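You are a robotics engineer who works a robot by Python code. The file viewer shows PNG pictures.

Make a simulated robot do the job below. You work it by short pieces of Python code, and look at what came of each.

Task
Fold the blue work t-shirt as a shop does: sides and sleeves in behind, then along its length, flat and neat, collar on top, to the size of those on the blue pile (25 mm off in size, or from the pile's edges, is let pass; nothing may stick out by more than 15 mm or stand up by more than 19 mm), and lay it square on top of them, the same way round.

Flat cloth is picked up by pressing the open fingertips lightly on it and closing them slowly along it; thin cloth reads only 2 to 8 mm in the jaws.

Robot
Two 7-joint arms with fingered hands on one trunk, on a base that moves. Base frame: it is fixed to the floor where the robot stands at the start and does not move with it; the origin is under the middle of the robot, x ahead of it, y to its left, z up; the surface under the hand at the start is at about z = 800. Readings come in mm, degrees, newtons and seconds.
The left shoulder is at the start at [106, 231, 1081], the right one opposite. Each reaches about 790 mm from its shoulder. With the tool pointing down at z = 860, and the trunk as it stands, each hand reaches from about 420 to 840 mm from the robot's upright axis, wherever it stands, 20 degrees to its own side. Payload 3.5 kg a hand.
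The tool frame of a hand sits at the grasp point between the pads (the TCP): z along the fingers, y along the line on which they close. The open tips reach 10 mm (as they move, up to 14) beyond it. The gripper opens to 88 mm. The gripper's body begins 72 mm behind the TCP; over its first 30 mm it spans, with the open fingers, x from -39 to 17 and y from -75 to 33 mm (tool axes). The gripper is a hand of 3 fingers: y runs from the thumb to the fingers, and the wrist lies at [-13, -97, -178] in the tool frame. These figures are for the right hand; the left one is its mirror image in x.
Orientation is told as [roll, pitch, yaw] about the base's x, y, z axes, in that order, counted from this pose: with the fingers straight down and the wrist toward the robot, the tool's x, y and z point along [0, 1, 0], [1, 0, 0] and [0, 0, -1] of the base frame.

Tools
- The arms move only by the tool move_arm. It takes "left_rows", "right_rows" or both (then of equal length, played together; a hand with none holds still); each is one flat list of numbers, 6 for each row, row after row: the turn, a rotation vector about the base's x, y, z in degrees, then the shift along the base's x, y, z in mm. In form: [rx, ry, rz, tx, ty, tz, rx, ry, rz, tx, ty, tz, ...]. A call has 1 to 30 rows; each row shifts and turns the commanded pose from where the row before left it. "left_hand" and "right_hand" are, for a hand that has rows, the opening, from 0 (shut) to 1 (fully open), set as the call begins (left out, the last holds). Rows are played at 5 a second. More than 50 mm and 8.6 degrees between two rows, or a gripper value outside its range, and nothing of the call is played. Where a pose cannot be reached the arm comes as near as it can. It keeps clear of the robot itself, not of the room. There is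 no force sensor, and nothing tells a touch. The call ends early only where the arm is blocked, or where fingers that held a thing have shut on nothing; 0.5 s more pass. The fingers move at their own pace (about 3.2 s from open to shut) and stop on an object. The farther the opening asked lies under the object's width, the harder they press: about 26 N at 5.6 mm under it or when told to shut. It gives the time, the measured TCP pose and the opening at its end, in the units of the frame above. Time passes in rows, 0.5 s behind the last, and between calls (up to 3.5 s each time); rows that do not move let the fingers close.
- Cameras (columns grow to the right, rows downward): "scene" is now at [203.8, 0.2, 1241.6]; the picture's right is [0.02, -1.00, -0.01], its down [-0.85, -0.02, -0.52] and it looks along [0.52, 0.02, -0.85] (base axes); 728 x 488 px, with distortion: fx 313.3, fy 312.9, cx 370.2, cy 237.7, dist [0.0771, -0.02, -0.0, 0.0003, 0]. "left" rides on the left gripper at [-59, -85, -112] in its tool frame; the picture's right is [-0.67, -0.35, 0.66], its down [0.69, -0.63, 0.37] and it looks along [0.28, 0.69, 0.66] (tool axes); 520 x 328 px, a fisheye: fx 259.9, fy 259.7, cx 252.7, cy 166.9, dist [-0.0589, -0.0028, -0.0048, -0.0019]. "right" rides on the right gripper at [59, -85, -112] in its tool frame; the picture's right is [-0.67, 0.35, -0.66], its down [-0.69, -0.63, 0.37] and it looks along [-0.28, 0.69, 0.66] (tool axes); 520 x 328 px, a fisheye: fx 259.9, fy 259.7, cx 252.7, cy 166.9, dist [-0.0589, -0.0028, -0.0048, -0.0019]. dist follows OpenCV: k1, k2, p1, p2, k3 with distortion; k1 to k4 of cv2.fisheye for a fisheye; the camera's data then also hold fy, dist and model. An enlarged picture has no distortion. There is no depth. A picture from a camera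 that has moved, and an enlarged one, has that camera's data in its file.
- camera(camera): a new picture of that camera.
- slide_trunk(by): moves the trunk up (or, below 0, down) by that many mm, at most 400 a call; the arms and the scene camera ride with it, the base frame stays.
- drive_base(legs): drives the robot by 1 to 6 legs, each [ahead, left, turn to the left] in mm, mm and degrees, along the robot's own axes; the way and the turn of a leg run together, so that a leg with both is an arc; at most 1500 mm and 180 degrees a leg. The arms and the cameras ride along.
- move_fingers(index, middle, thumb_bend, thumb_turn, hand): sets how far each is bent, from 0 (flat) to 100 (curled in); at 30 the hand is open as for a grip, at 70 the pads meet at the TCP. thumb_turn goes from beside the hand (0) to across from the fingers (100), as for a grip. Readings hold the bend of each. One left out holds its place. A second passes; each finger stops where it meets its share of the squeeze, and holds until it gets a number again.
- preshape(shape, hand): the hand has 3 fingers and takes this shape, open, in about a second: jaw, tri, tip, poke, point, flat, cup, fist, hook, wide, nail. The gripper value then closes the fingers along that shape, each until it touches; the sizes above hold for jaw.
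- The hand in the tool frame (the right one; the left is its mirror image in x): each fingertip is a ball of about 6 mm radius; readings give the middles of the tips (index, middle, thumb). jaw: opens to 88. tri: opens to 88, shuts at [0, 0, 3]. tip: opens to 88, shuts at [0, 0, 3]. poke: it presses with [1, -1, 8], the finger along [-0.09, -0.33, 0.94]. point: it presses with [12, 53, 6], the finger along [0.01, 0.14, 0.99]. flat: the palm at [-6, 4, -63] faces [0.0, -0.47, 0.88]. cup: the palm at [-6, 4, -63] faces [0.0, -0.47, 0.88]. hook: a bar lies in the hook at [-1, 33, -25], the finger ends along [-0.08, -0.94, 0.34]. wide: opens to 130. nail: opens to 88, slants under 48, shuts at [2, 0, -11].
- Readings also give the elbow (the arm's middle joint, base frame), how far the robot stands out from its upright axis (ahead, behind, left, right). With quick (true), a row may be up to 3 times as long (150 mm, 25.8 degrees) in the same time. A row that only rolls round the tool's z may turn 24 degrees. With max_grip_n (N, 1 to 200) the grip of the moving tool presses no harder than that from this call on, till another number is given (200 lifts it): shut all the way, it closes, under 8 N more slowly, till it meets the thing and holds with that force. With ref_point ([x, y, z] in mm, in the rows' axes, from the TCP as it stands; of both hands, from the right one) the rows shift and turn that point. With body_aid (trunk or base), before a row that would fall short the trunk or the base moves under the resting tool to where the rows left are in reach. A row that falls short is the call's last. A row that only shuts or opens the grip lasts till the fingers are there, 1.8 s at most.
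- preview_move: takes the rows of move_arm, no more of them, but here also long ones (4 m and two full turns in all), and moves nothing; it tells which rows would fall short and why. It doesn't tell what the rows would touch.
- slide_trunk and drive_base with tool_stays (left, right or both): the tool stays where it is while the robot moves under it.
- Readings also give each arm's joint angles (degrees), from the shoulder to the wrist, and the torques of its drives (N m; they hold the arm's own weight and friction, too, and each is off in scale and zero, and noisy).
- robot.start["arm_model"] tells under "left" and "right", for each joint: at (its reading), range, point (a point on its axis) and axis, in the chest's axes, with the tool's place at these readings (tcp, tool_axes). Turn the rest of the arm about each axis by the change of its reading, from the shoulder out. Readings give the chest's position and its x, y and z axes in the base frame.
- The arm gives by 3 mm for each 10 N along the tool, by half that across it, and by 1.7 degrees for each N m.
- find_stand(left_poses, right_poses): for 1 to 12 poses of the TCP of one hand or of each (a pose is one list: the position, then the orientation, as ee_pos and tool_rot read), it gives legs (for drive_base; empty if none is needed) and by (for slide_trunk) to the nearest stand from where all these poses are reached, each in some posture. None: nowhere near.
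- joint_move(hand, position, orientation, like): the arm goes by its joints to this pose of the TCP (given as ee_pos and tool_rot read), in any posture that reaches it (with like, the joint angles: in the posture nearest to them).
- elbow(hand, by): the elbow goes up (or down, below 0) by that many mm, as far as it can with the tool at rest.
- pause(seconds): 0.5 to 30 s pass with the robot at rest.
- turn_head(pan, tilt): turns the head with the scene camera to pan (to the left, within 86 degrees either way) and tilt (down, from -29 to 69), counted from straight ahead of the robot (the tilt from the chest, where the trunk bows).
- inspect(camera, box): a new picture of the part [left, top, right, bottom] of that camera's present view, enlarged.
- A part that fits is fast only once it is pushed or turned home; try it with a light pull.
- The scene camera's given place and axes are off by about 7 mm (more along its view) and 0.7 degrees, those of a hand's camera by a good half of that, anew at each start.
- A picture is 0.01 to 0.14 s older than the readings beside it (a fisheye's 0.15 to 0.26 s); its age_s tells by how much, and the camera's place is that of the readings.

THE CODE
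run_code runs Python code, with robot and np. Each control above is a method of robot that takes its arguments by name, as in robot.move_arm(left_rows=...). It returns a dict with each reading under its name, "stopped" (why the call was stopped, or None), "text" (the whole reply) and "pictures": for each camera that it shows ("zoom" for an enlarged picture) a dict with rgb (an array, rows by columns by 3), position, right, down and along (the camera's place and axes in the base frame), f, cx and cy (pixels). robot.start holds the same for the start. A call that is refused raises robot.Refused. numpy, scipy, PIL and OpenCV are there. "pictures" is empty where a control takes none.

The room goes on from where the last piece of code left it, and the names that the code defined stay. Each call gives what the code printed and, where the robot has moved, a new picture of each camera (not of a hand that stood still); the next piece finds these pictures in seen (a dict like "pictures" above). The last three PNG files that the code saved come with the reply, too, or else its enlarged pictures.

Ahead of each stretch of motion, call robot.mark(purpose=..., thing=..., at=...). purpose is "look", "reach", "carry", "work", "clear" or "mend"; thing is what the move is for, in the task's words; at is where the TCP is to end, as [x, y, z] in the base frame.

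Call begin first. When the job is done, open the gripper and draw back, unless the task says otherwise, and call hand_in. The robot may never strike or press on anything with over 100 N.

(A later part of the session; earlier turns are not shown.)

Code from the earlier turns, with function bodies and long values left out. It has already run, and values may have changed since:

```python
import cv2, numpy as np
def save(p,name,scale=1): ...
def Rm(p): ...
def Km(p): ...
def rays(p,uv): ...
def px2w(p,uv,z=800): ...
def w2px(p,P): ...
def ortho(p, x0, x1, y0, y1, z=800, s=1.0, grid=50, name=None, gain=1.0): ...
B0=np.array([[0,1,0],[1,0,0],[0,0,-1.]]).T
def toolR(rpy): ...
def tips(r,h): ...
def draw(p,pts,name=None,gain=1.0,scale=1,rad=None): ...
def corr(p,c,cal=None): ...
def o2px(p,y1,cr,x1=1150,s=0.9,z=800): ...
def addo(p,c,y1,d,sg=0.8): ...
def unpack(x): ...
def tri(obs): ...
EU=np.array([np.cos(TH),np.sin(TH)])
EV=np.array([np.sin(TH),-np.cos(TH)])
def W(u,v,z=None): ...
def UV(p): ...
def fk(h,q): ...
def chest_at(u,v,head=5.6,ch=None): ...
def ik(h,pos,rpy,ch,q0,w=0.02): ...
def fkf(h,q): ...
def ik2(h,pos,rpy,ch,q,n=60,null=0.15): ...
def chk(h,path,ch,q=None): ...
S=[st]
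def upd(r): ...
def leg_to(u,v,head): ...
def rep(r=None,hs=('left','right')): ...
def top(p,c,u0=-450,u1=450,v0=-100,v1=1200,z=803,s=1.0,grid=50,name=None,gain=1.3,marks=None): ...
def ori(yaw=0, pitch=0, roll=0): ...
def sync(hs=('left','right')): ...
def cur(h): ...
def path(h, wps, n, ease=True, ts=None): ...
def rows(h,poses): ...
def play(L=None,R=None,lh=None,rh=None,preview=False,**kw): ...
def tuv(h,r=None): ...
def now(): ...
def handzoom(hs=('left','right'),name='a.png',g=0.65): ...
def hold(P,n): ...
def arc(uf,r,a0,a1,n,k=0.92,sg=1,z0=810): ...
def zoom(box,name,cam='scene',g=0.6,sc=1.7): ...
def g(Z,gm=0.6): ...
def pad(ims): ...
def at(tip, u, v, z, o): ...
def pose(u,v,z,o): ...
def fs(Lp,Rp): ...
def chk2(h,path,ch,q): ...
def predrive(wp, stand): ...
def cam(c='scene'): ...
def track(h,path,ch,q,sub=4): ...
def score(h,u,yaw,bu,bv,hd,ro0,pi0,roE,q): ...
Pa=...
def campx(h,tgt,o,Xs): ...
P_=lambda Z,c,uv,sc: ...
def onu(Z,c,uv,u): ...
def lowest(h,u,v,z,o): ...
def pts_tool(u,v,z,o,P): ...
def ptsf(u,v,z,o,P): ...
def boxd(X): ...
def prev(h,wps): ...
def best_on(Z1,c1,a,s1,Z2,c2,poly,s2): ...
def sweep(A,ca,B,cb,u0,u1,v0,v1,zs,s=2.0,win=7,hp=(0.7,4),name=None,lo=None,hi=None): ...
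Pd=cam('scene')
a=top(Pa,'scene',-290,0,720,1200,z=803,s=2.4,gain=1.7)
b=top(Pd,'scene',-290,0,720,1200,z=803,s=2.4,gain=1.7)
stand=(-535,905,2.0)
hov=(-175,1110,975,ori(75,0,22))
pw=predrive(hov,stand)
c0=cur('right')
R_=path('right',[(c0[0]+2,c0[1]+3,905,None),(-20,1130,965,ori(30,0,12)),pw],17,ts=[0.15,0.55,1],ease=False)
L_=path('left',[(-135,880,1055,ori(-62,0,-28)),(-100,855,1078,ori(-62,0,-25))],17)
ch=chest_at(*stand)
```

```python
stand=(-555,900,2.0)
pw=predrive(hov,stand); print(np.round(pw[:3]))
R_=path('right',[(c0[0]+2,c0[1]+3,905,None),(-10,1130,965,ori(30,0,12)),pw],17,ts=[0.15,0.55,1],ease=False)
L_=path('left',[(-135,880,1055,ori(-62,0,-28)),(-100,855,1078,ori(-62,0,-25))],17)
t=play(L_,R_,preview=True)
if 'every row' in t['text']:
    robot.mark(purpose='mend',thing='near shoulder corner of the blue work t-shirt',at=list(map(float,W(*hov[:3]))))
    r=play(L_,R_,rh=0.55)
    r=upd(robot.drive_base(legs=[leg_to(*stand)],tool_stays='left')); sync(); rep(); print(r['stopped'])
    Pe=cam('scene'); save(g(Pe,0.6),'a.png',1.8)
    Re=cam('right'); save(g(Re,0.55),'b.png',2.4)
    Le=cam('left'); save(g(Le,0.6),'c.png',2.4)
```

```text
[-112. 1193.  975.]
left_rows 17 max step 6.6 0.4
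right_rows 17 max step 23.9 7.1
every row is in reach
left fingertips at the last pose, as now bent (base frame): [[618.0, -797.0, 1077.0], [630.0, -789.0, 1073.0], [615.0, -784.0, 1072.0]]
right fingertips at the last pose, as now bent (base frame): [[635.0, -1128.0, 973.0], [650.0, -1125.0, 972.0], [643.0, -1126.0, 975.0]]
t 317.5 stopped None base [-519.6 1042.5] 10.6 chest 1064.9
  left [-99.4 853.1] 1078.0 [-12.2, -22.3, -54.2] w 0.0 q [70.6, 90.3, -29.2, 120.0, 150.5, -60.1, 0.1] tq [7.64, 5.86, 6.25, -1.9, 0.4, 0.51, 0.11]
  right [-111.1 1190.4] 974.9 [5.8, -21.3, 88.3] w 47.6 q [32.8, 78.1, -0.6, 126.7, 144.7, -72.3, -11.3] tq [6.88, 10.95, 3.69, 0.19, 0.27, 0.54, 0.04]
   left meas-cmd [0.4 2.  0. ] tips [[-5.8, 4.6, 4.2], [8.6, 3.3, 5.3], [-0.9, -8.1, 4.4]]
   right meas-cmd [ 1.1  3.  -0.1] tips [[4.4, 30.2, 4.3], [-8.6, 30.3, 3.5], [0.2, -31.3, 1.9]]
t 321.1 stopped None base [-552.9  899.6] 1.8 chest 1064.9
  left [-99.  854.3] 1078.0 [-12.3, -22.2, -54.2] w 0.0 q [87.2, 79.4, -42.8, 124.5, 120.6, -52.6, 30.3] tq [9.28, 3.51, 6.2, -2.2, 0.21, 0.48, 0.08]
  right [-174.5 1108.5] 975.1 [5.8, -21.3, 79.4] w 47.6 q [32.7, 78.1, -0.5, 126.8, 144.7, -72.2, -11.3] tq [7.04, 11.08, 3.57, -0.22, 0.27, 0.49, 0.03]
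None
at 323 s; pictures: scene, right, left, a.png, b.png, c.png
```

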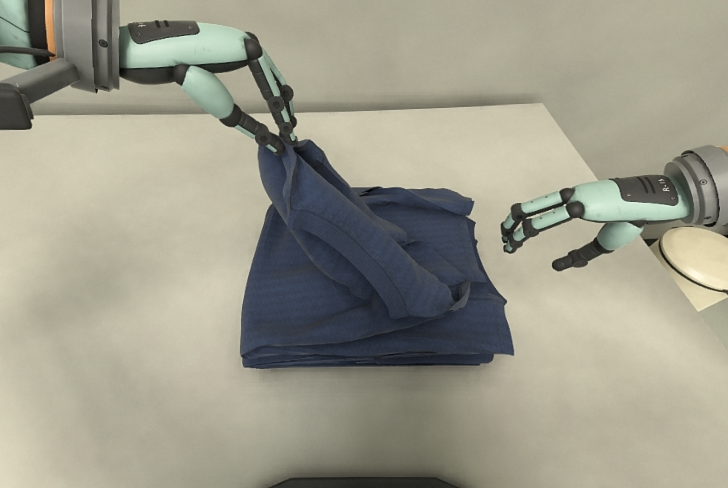

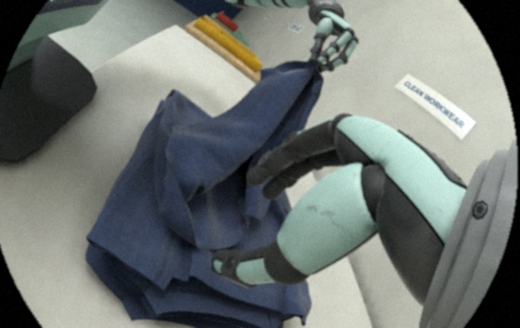

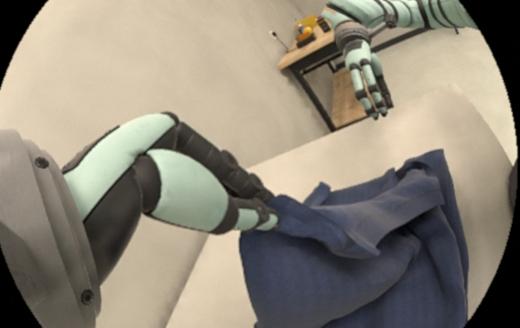

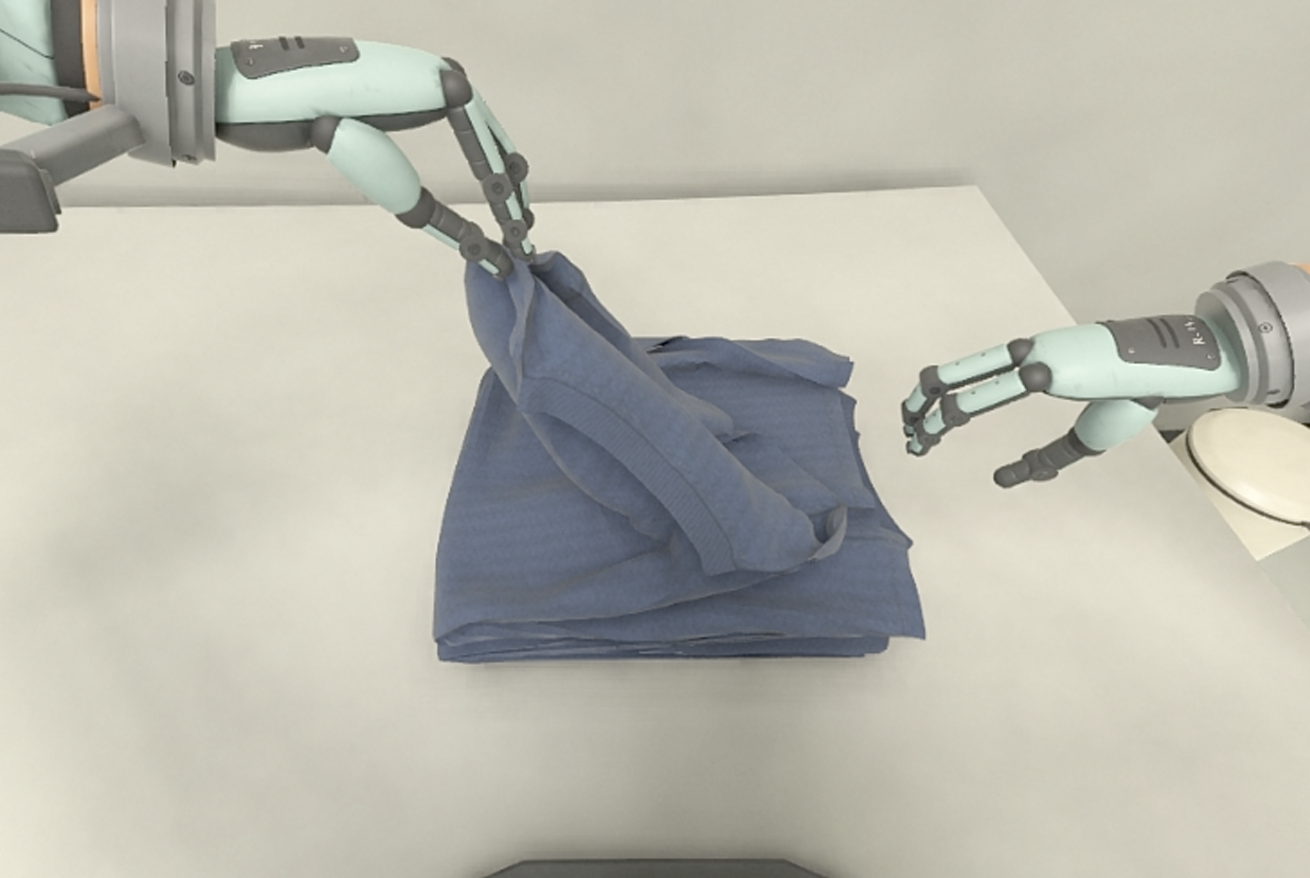

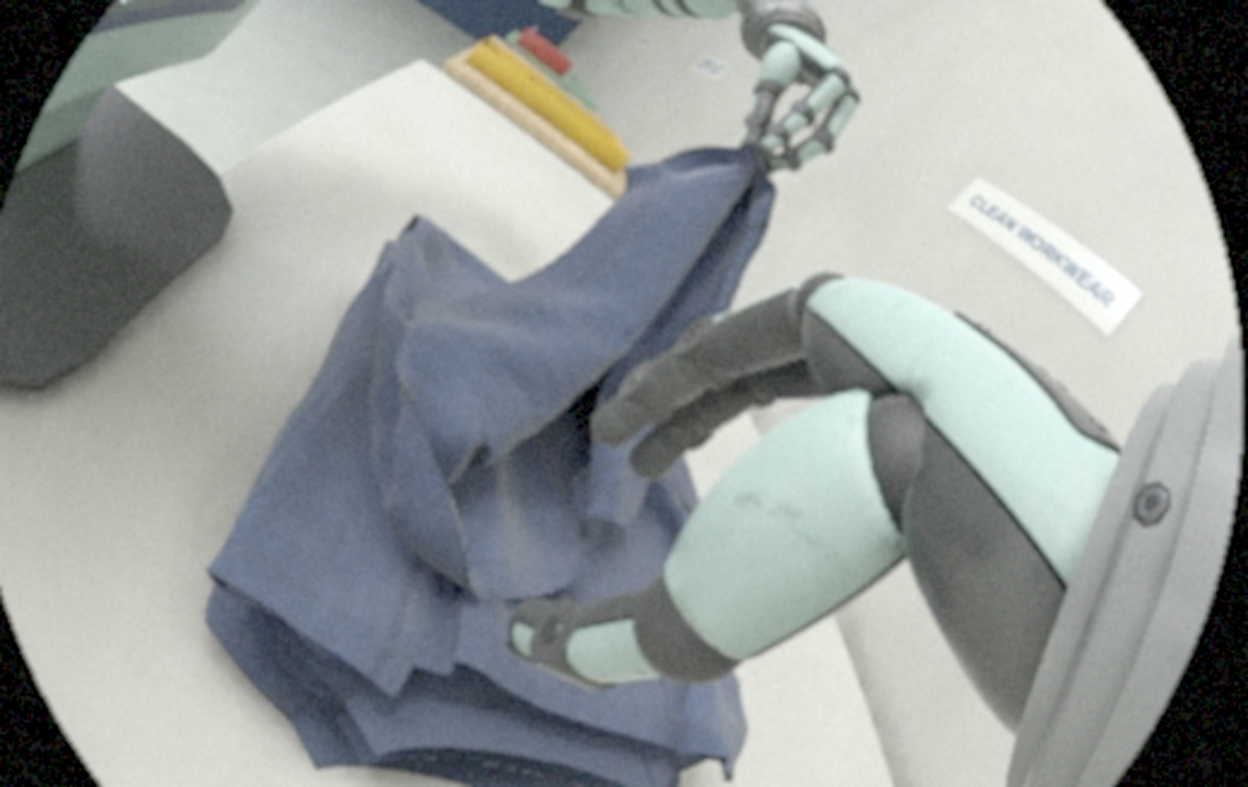

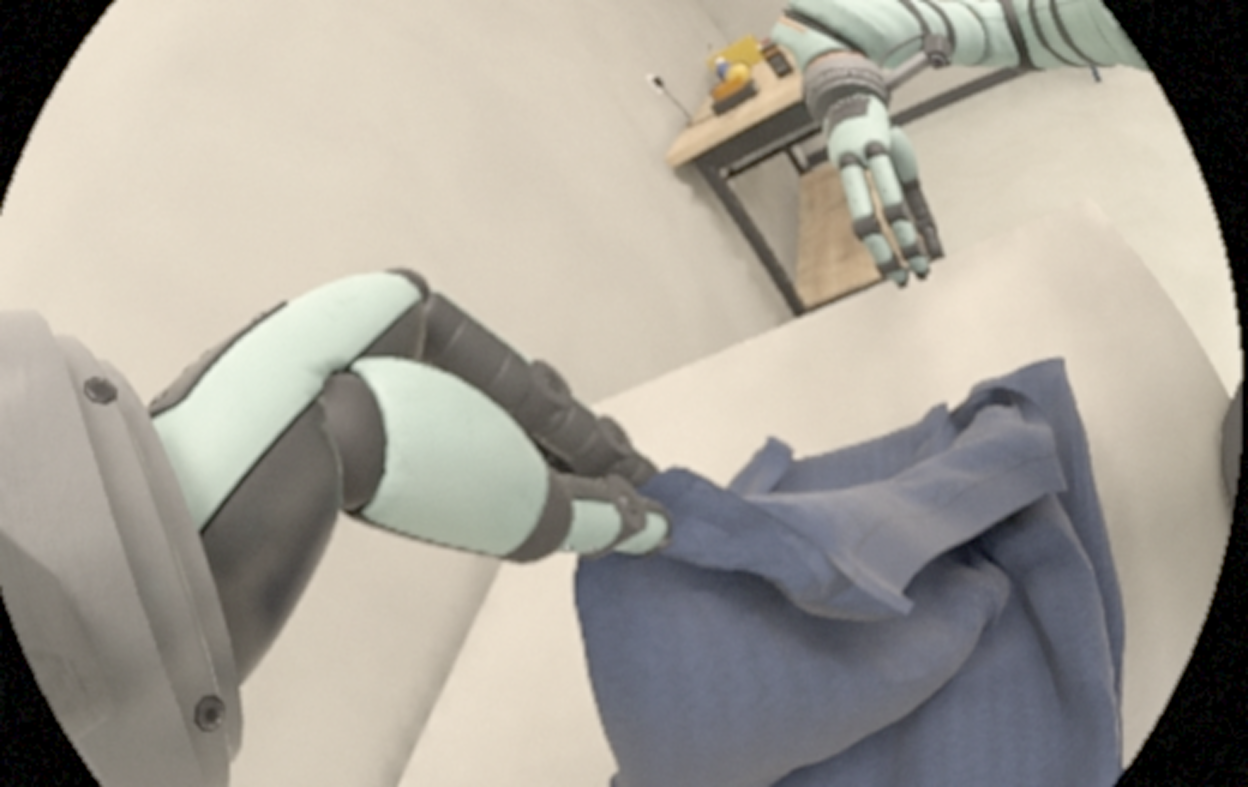

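```python
Zn1=zoom([400,255,510,345],'a.png',g=0.5,sc=1.8)
Zn2=zoom([135,120,265,270],'b.png',cam='right',g=0.5,sc=2.2)
Zn3=zoom([370,140,460,230],'c.png',cam='left',g=0.6,sc=2.0)
```

```text
at 323 s; pictures: a.png, b.png, c.png
```

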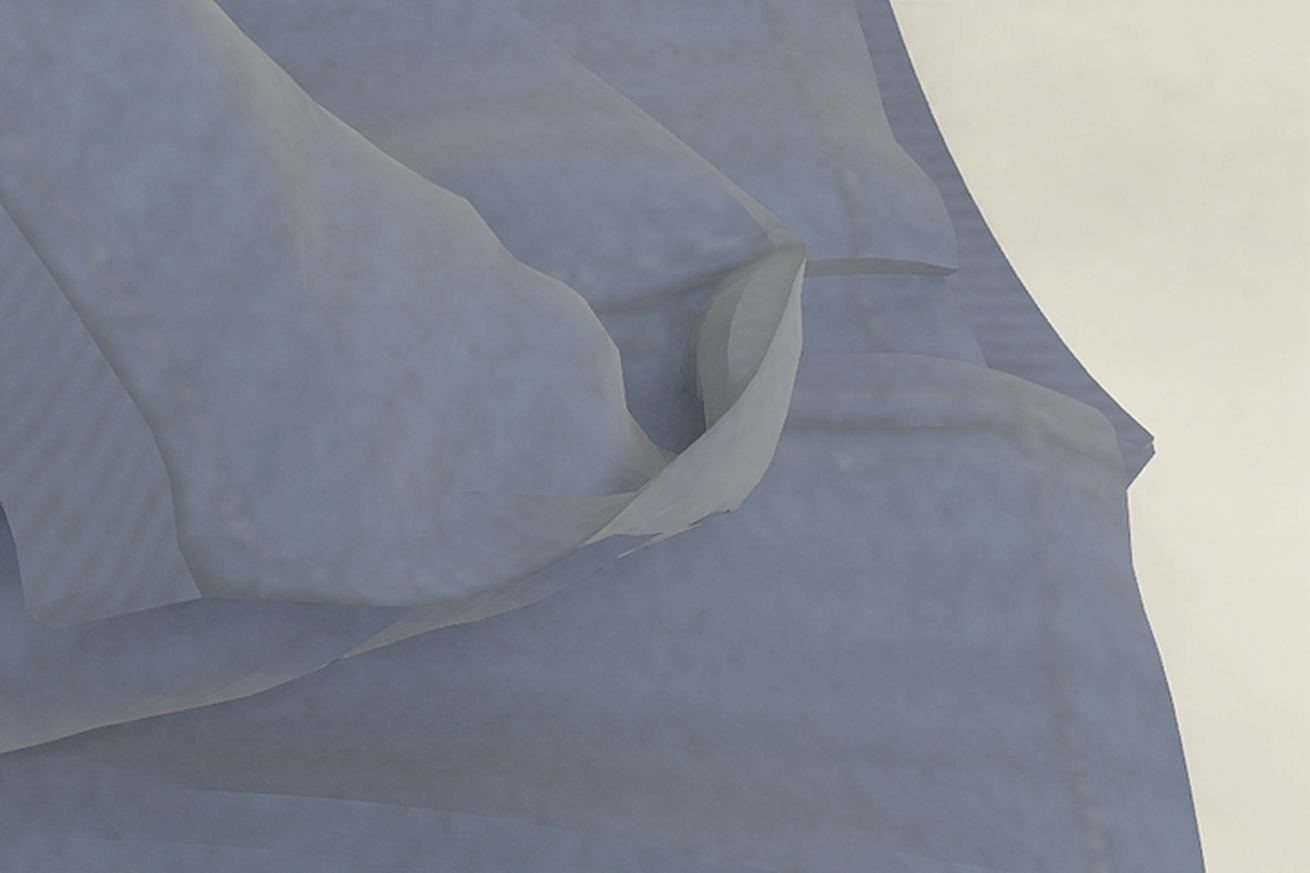

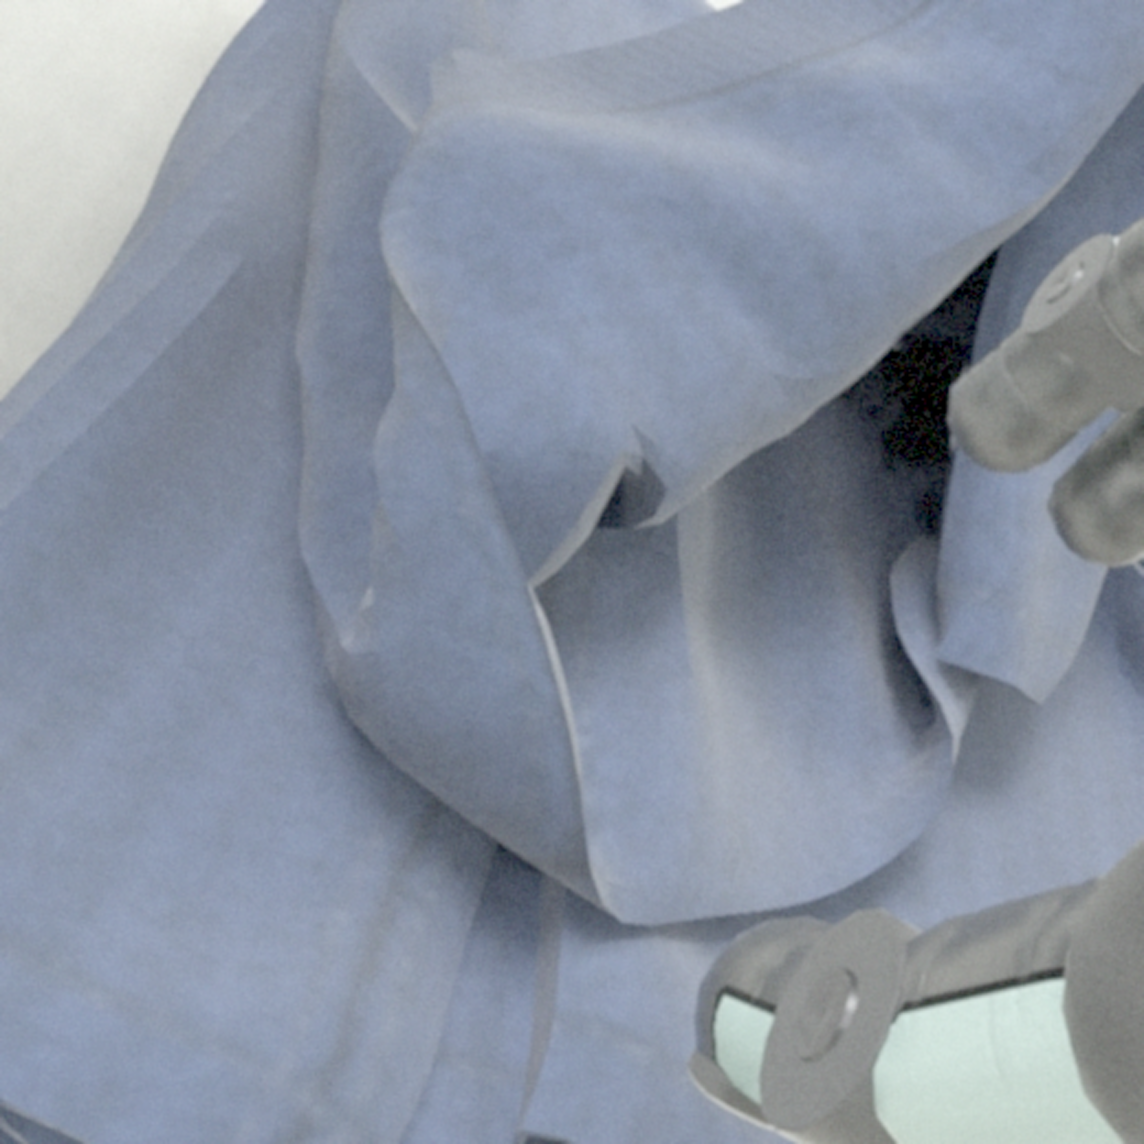

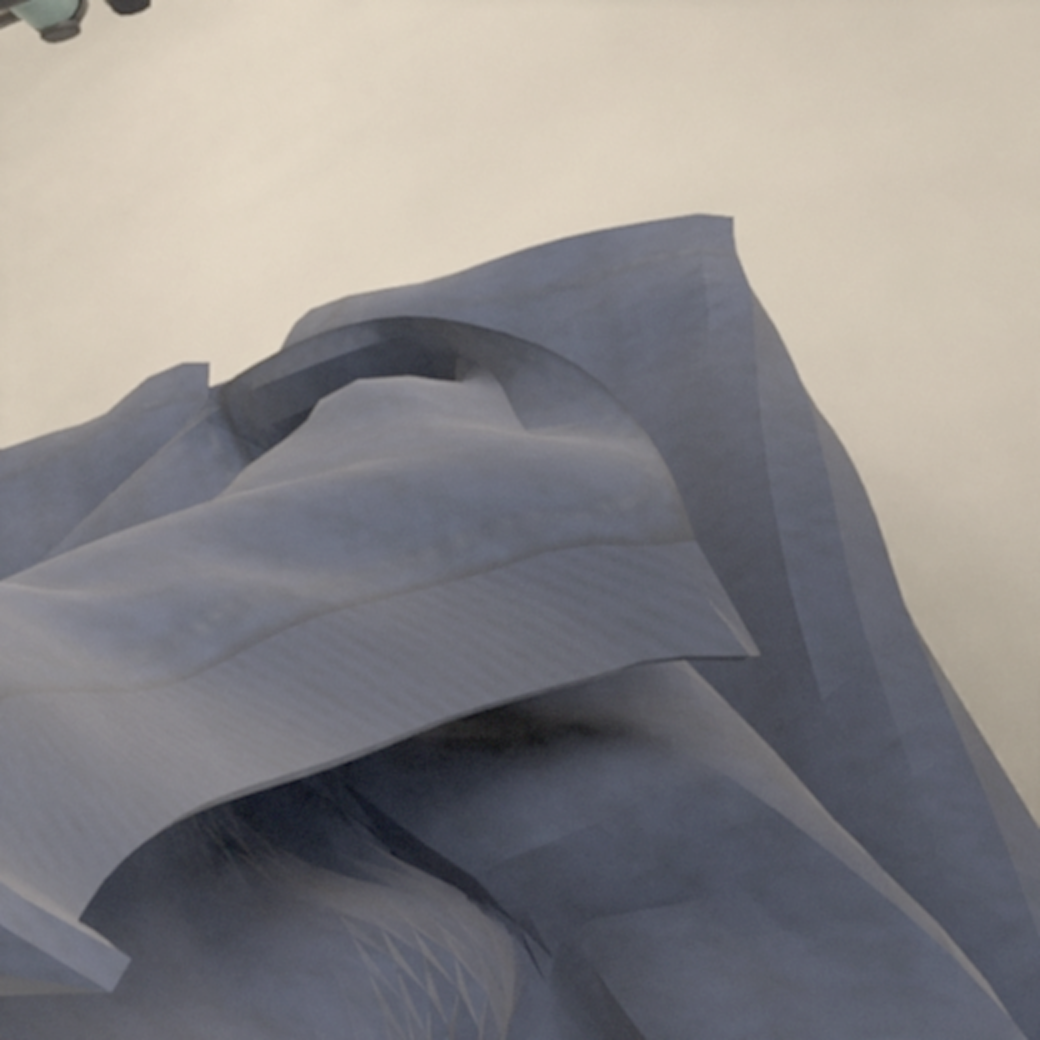

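```python
edge2=[(435,70),(420,135),(385,200),(385,255),(425,330),(470,410),(505,520),(533,588),(560,670),(580,760),(592,860),(618,918)]
E=[]
for b in ((200,597),(300,602),(400,606),(490,590),(585,543),(640,492),(710,428),(760,360),(803,255)):
    e=best_on(Zn1,'scene',b,1.8,Zn2,'right',edge2,2.2); E.append(e[2]); print(b,e)
print(np.r_[0,np.cumsum(np.linalg.norm(np.diff(np.array(E),axis=0),axis=1))].round(0))
edge3=[(758,655),(695,540),(655,440),(600,385),(520,340),(420,317),(330,330),(225,385)]
for b in ((200,597),(400,606),(585,543),(710,428),(803,255)): print('L',b,best_on(Zn1,'scene',b,1.8,Zn3,'left',edge3,2.0))
for k,a,b in (('bottom corner',(735,508),(345,655)),('inner',(620,350),(660,520)),('inner2',(665,458),(630,465))):
    X,e=tri([P_(Zn1,'scene',a,1.8),P_(Zn2,'right',b,2.2)]); print(k,UV(X),round(X[2],1),e)
```

```text
(200, 597) (0.1, [396.0, 276.0], [-201.0, 976.0, 892.0])
(300, 602) (0.0, [408.0, 158.0], [-213.0, 984.0, 916.0])
(400, 606) (0.0, [385.0, 200.0], [-214.0, 996.0, 915.0])
(490, 590) (0.0, [385.0, 212.0], [-214.0, 1006.0, 920.0])
(585, 543) (0.1, [402.0, 287.0], [-209.0, 1018.0, 919.0])
(640, 492) (0.0, [435.0, 347.0], [-203.0, 1026.0, 919.0])
(710, 428) (0.0, [475.0, 426.0], [-196.0, 1036.0, 919.0])
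(760, 360) (0.0, [519.0, 554.0], [-184.0, 1047.0, 913.0])
(803, 255) (0.0, [586.0, 810.0], [-160.0, 1064.0, 895.0])
[  0.  28.  40.  51.  64.  74.  87. 104. 138.]
L (200, 597) (0.1, [695.0, 540.0], [-213.0, 972.0, 919.0])
L (400, 606) (0.1, [655.0, 440.0], [-214.0, 995.0, 917.0])
L (585, 543) (0.0, [554.0, 359.0], [-208.0, 1019.0, 916.0])
L (710, 428) (0.2, [427.0, 319.0], [-194.0, 1038.0, 916.0])
L (803, 255) (0.1, [225.0, 385.0], [-156.0, 1066.0, 888.0])
bottom corner [-192.  1048.2] 886.6 [0.2, 0.2]
inner [-172.8 1031.6] 913.1 [7.7, 7.7]
inner2 [-185.9 1032.9] 918.4 [11.6, 11.6]
at 323 s; pictures: none, as the robot has not moved
```

```python
oN=ori(48,14,24)
F35=[-1.8,21,3]
wN=at(F35,-186,1030,905,oN); print(np.round(wN[:3]),lowest('right',*wN)); print(ptsf(*wN,[(5,21,3),(-8.6,21,3),(0,-22,3)]).round(0))
zt=oN.as_matrix()@B0@np.array([0,0,1.]); up=np.r_[-zt[:2]@EU,-zt[:2]@EV,-zt[2]]; print(up)
R_=path('right',[(wN[0]+8,wN[1]+14,wN[2]+36,ori(52,12,24)),wN],11,ts=[0.6,1])
t=play(None,R_,preview=True)
if 'every row' in t['text']:
    robot.mark(purpose='mend',thing='near shoulder corner of the blue work t-shirt',at=list(map(float,R_[-1][0])))
    r=play(None,R_,rh=0.35)
    print(tuv('right'),tips(S[0],'right')[:,2])
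    Zn1=zoom([400,245,520,345],'a.png',g=0.5,sc=1.6)
    Zn2=zoom([150,130,330,320],'b.png',cam='right',g=0.5,sc=2.0)
    Zn3=zoom([370,130,460,220],'c.png',cam='left',g=0.6,sc=2.0)
```

```text
[-200. 1046.  905.] {'cam': [-271.0, 1122.0, 1017.0], 'wrist': [-211.0, 1195.0, 1042.0], 'heel': [-244.0, 1121.0, 965.0], 'heel2': [-203.0, 1151.0, 940.0]}
[[-191. 1026.  908.]
 [-181. 1034.  902.]
 [-215. 1061.  899.]]
[0.2 0.4 0.9]
right_rows 11 max step 11.4 5.0
every row is in reach
right fingertips at the last pose, as now bent (base frame): [[551.0, -963.0, 909.0], [562.0, -970.0, 903.0], [520.0, -1015.0, 899.0]]
t 325.0 stopped None base [-552.9  899.8] 1.8 chest 1064.9
  right [-200.1 1046.9] 905.1 [26.1, -8.8, 54.7] w 29.3 q [41.8, 79.4, -25.4, 137.7, 116.1, -54.8, 26.7] tq [6.91, 9.75, 3.55, 0.4, 0.18, 0.42, 0.03]
   right meas-cmd [ 0.2 -1.  -0.1] tips [[6.0, 21.0, 4.6], [-8.8, 21.3, 3.3], [0.1, -22.5, 2.8]]
[[-192.  1026.2]
 [-180.8 1034.4]
 [-215.4 1062.5]] [906.8 901.6 899.2]
at 325 s; pictures: scene, right, a.png, b.png, c.png
```

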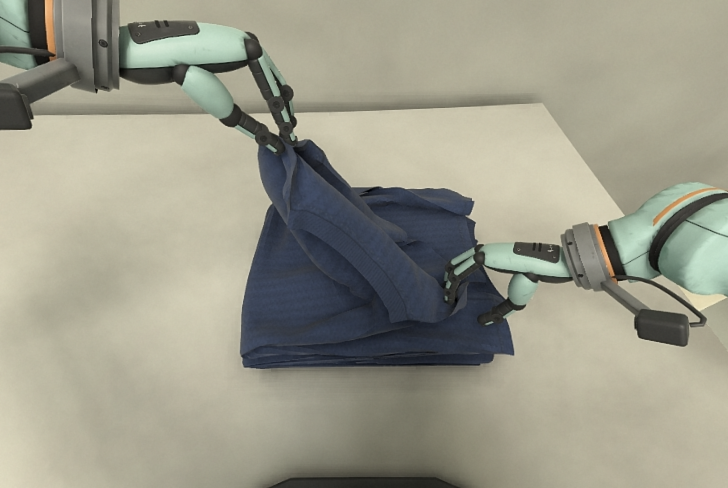

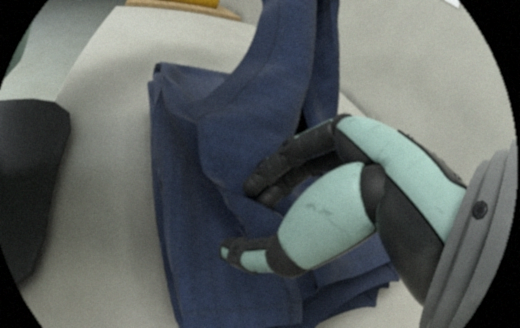

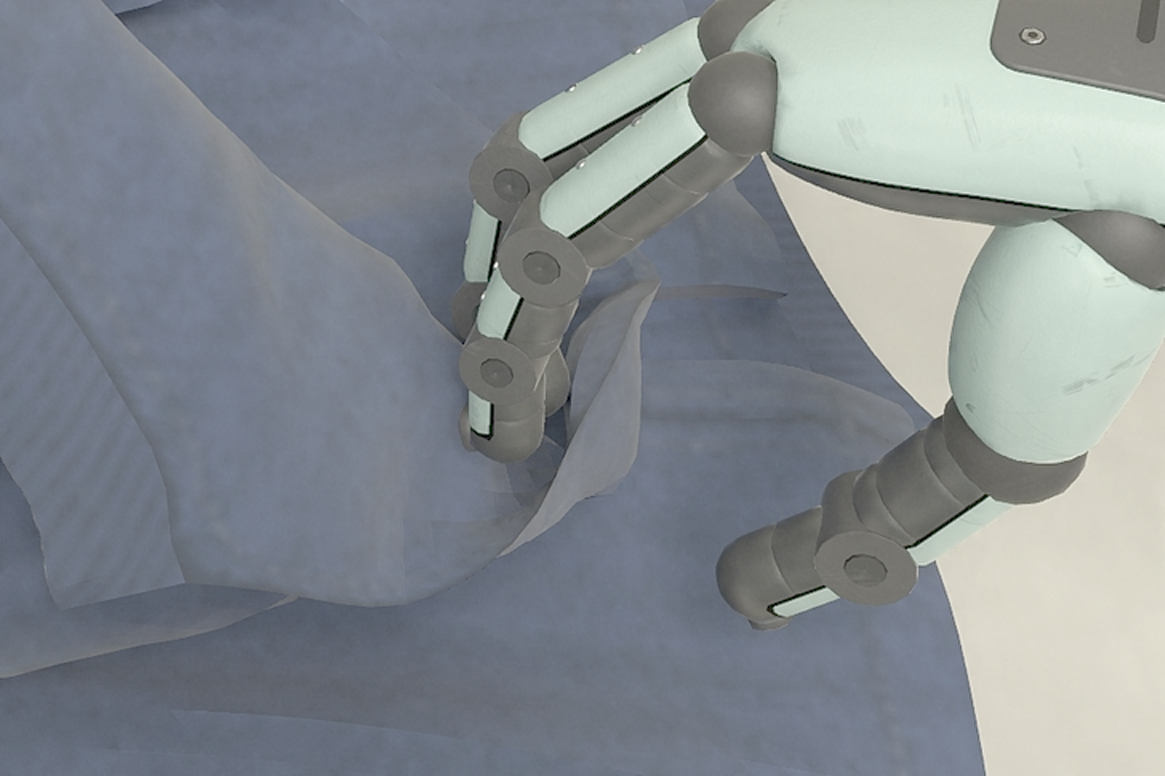

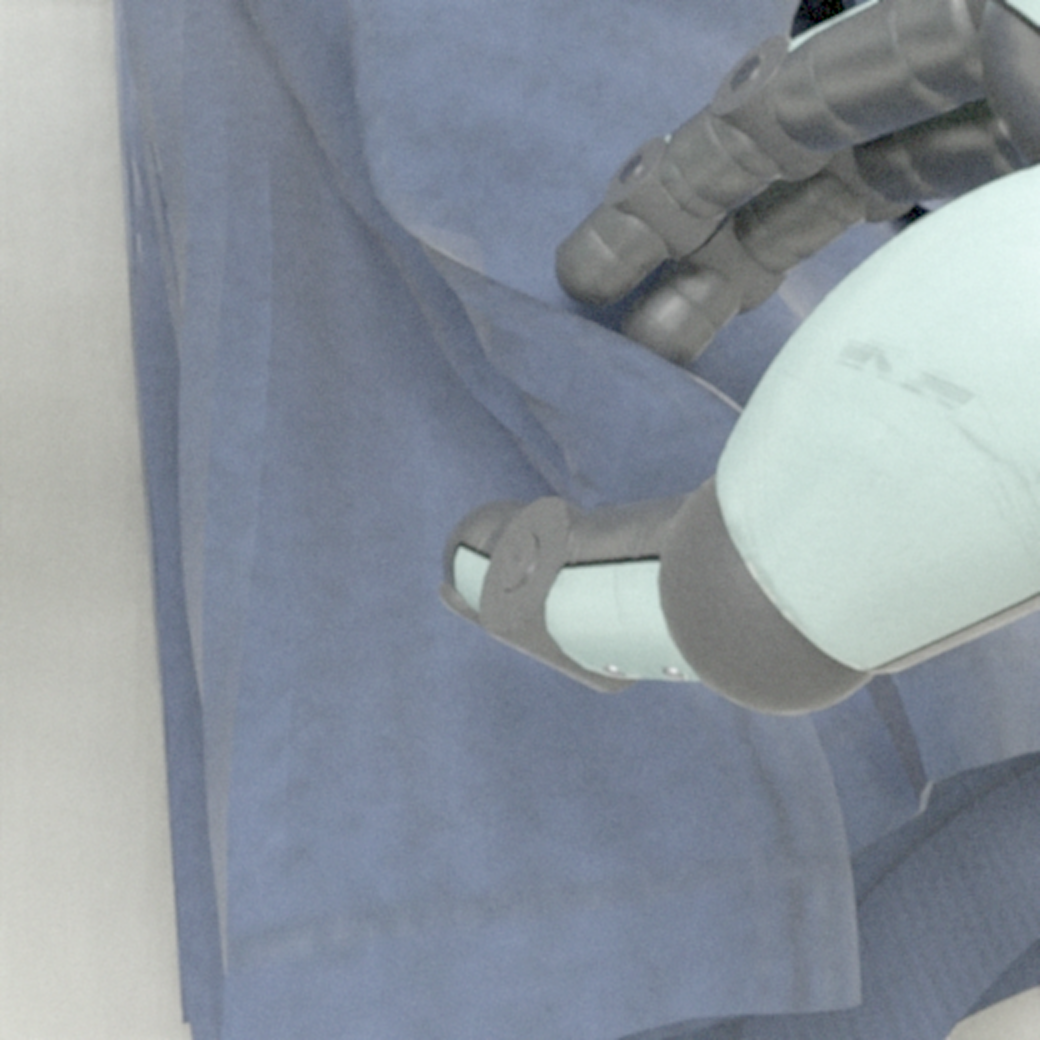

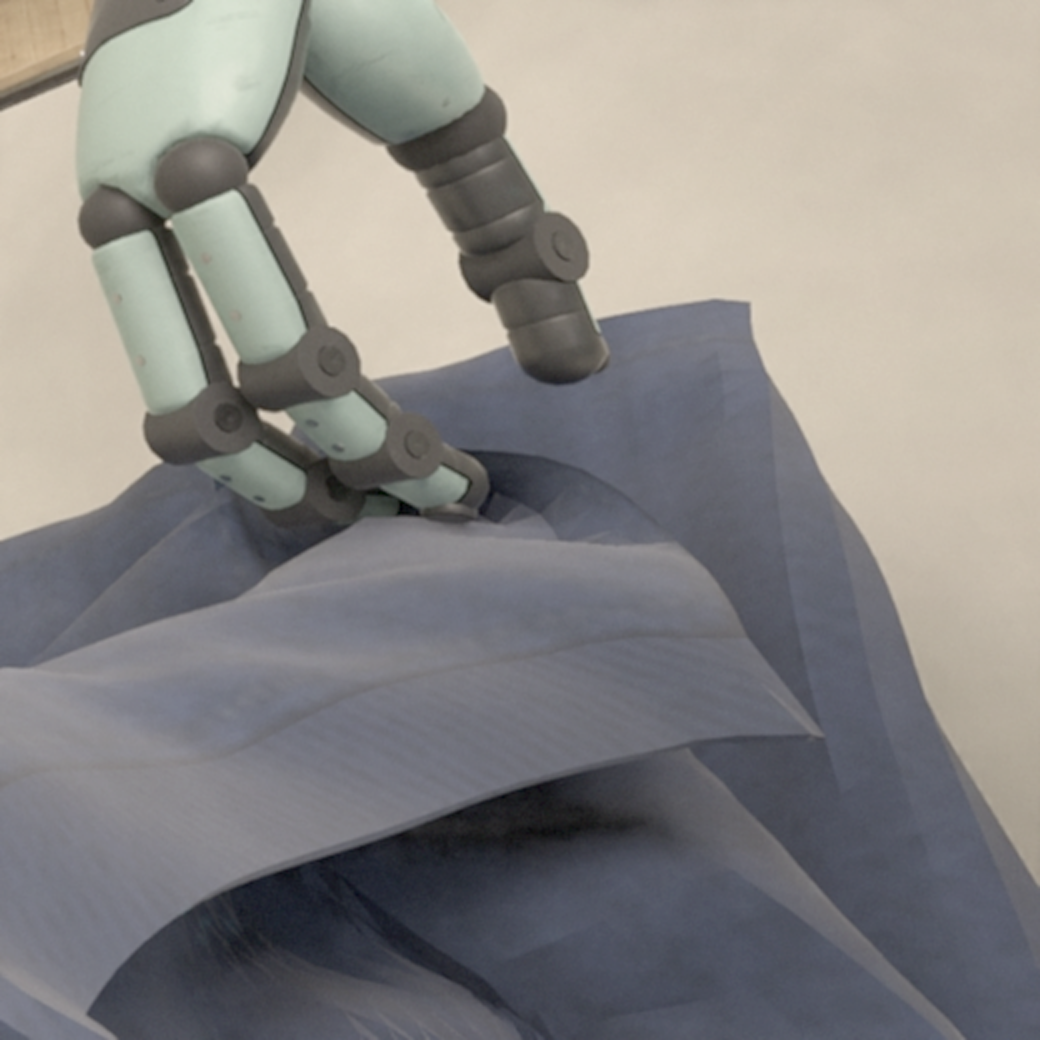

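```python
ed=[(410,235),(480,275),(590,318),(680,368),(740,408)]
for b in ((535,515),(560,465),(595,405),(630,350)): print(b,best_on(Zn1,'scene',b,1.6,Zn2,'right',ed,2.0))
c0=cur('right')
R_=hold(path('right',[(c0[0]+3,c0[1]-5,c0[2]-5,None)],4),4)
r=play(None,R_,rh=0)
print(tuv('right'),tips(S[0],'right')[:,2])
Zn1=zoom([400,245,520,345],'a.png',g=0.5,sc=1.6)
Zn2=zoom([170,140,320,300],'b.png',cam='right',g=0.5,sc=2.0)
```

```text
(535, 515) (0.0, [496.0, 281.0], [-205.0, 1028.0, 907.0])
(560, 465) (0.2, [559.0, 306.0], [-198.0, 1034.0, 908.0])
(595, 405) (0.0, [648.0, 350.0], [-187.0, 1042.0, 907.0])
(630, 350) (0.0, [731.0, 402.0], [-178.0, 1050.0, 906.0])
t 327.1 stopped None base [-552.9  899.8] 1.8 chest 1064.9
  right [-197.2 1042. ] 900.0 [26.1, -8.8, 54.7] w 0.0 q [42.8, 77.8, -27.0, 137.3, 114.0, -55.1, 27.8] tq [6.87, 9.37, 3.6, 0.6, 0.16, 0.44, 0.02]
   right meas-cmd [ 0.1 -1.2 -0.2] tips [[5.0, 1.2, 4.6], [-8.9, -0.1, 3.3], [-0.2, -8.2, 3.1]]
[[-201.2 1036.6]
 [-191.7 1045.6]
 [-203.1 1047. ]] [898.3 893.2 895.9]
at 328 s; pictures: scene, right, a.png, b.png
```

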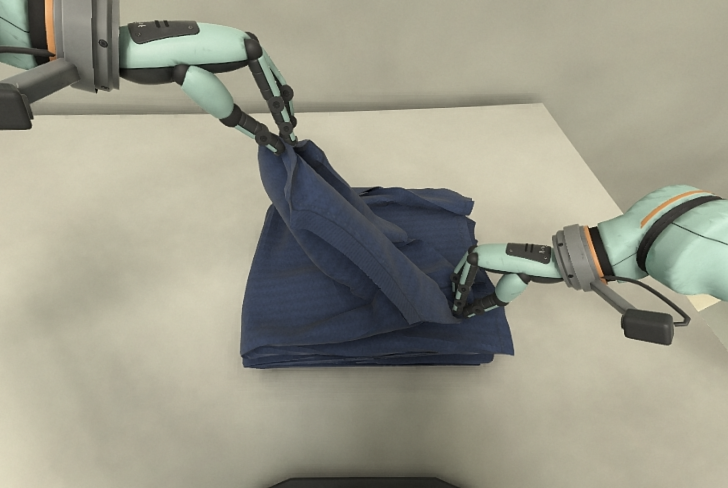

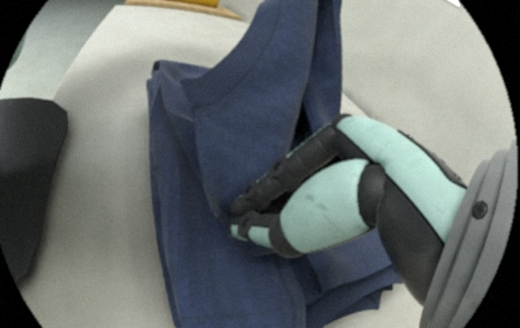

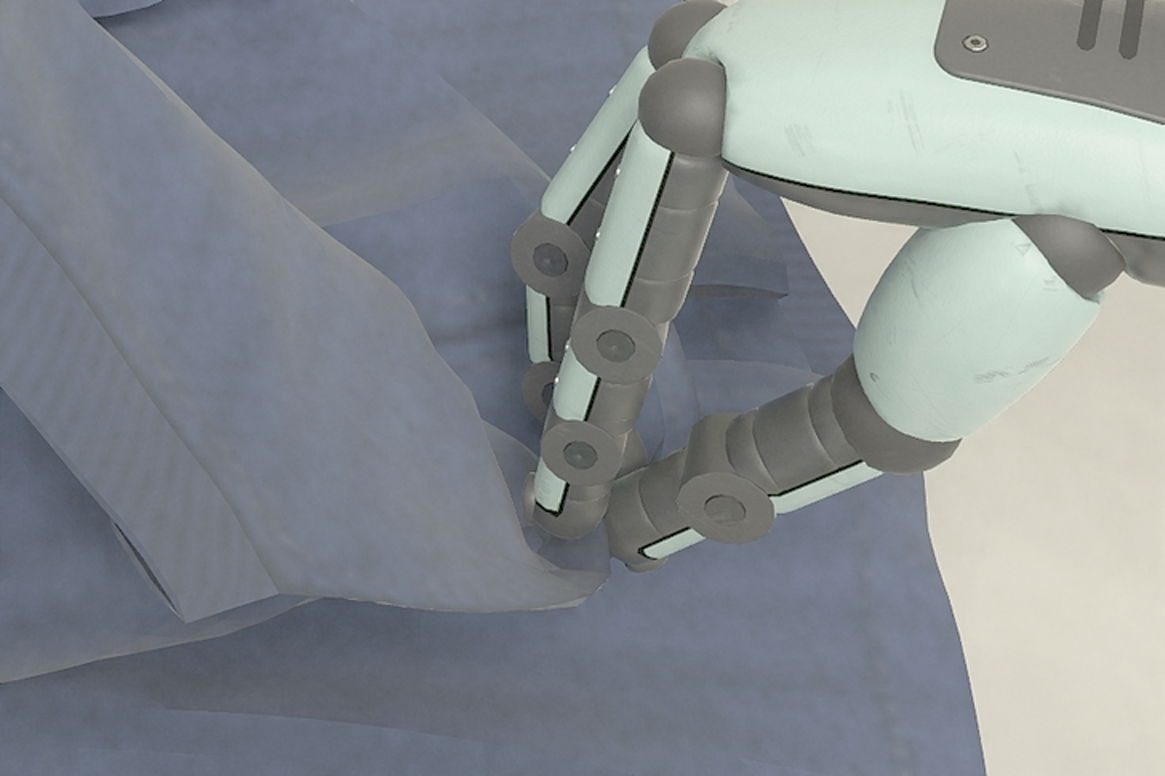

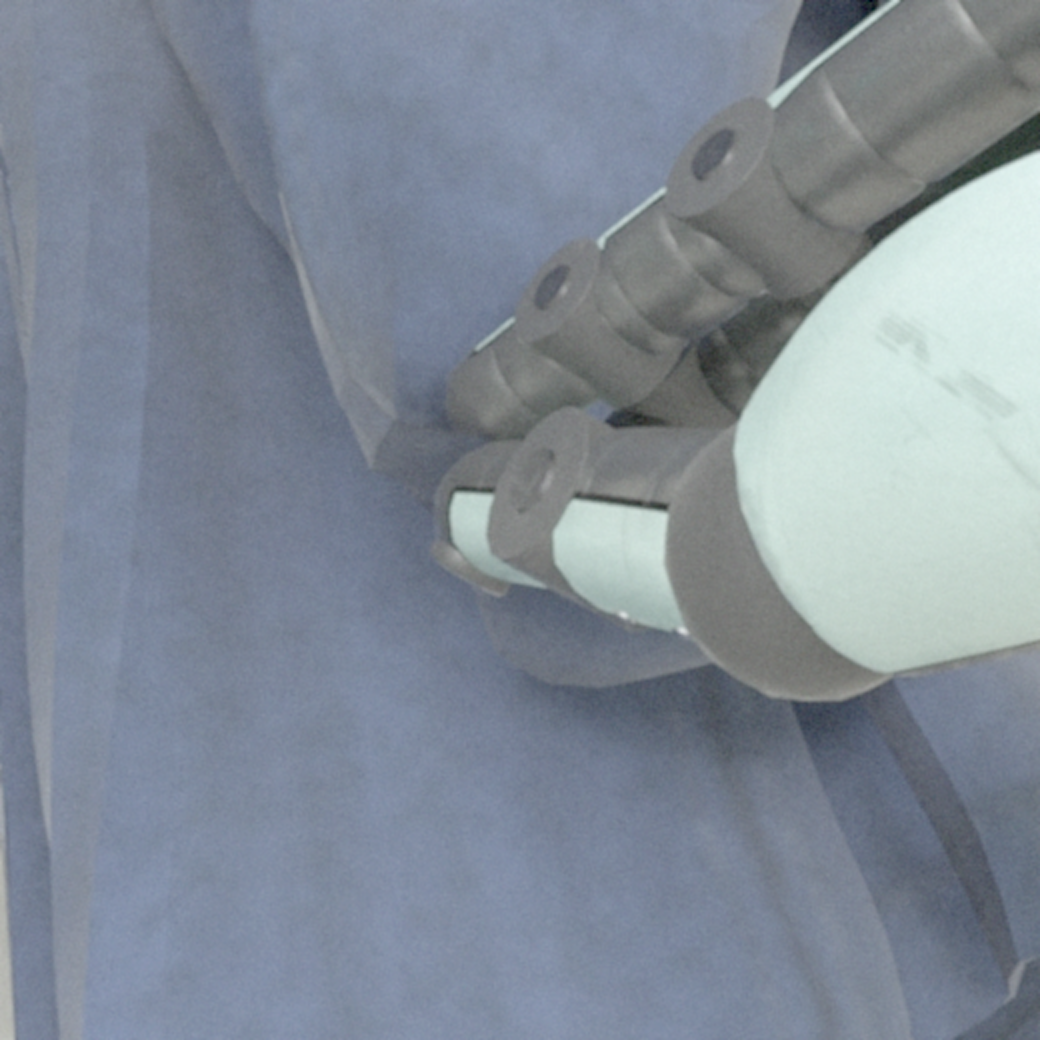

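```python
c0=cur('right')
R_=path('right',[(c0[0]-3,c0[1]-4,c0[2]+32,ori(54,12,24))],5)
robot.mark(purpose='mend',thing='near shoulder corner of the blue work t-shirt',at=list(map(float,R_[-1][0])))
r=play(None,R_)
Zn1=zoom([400,235,530,345],'a.png',g=0.5,sc=1.6)
Zn2=zoom([130,130,330,328],'b.png',cam='right',g=0.5,sc=2.0)
Zn3=zoom([360,120,460,220],'c.png',cam='left',g=0.6,sc=2.0)
```

```text
t 329.6 stopped None base [-552.9  899.8] 1.8 chest 1064.9
  right [-200.4 1037.6] 932.1 [24.0, -12.6, 59.7] w 0.0 q [44.8, 78.4, -23.0, 137.7, 120.9, -56.2, 22.7] tq [7.23, 9.86, 3.61, 0.13, 0.19, 0.53, 0.03]
   right meas-cmd [-0.1 -0.8 -0.1] tips [[5.0, 1.2, 4.6], [-8.9, -0.1, 3.3], [-0.2, -8.2, 3.1]]
at 330 s; pictures: scene, right, a.png, b.png, c.png
```

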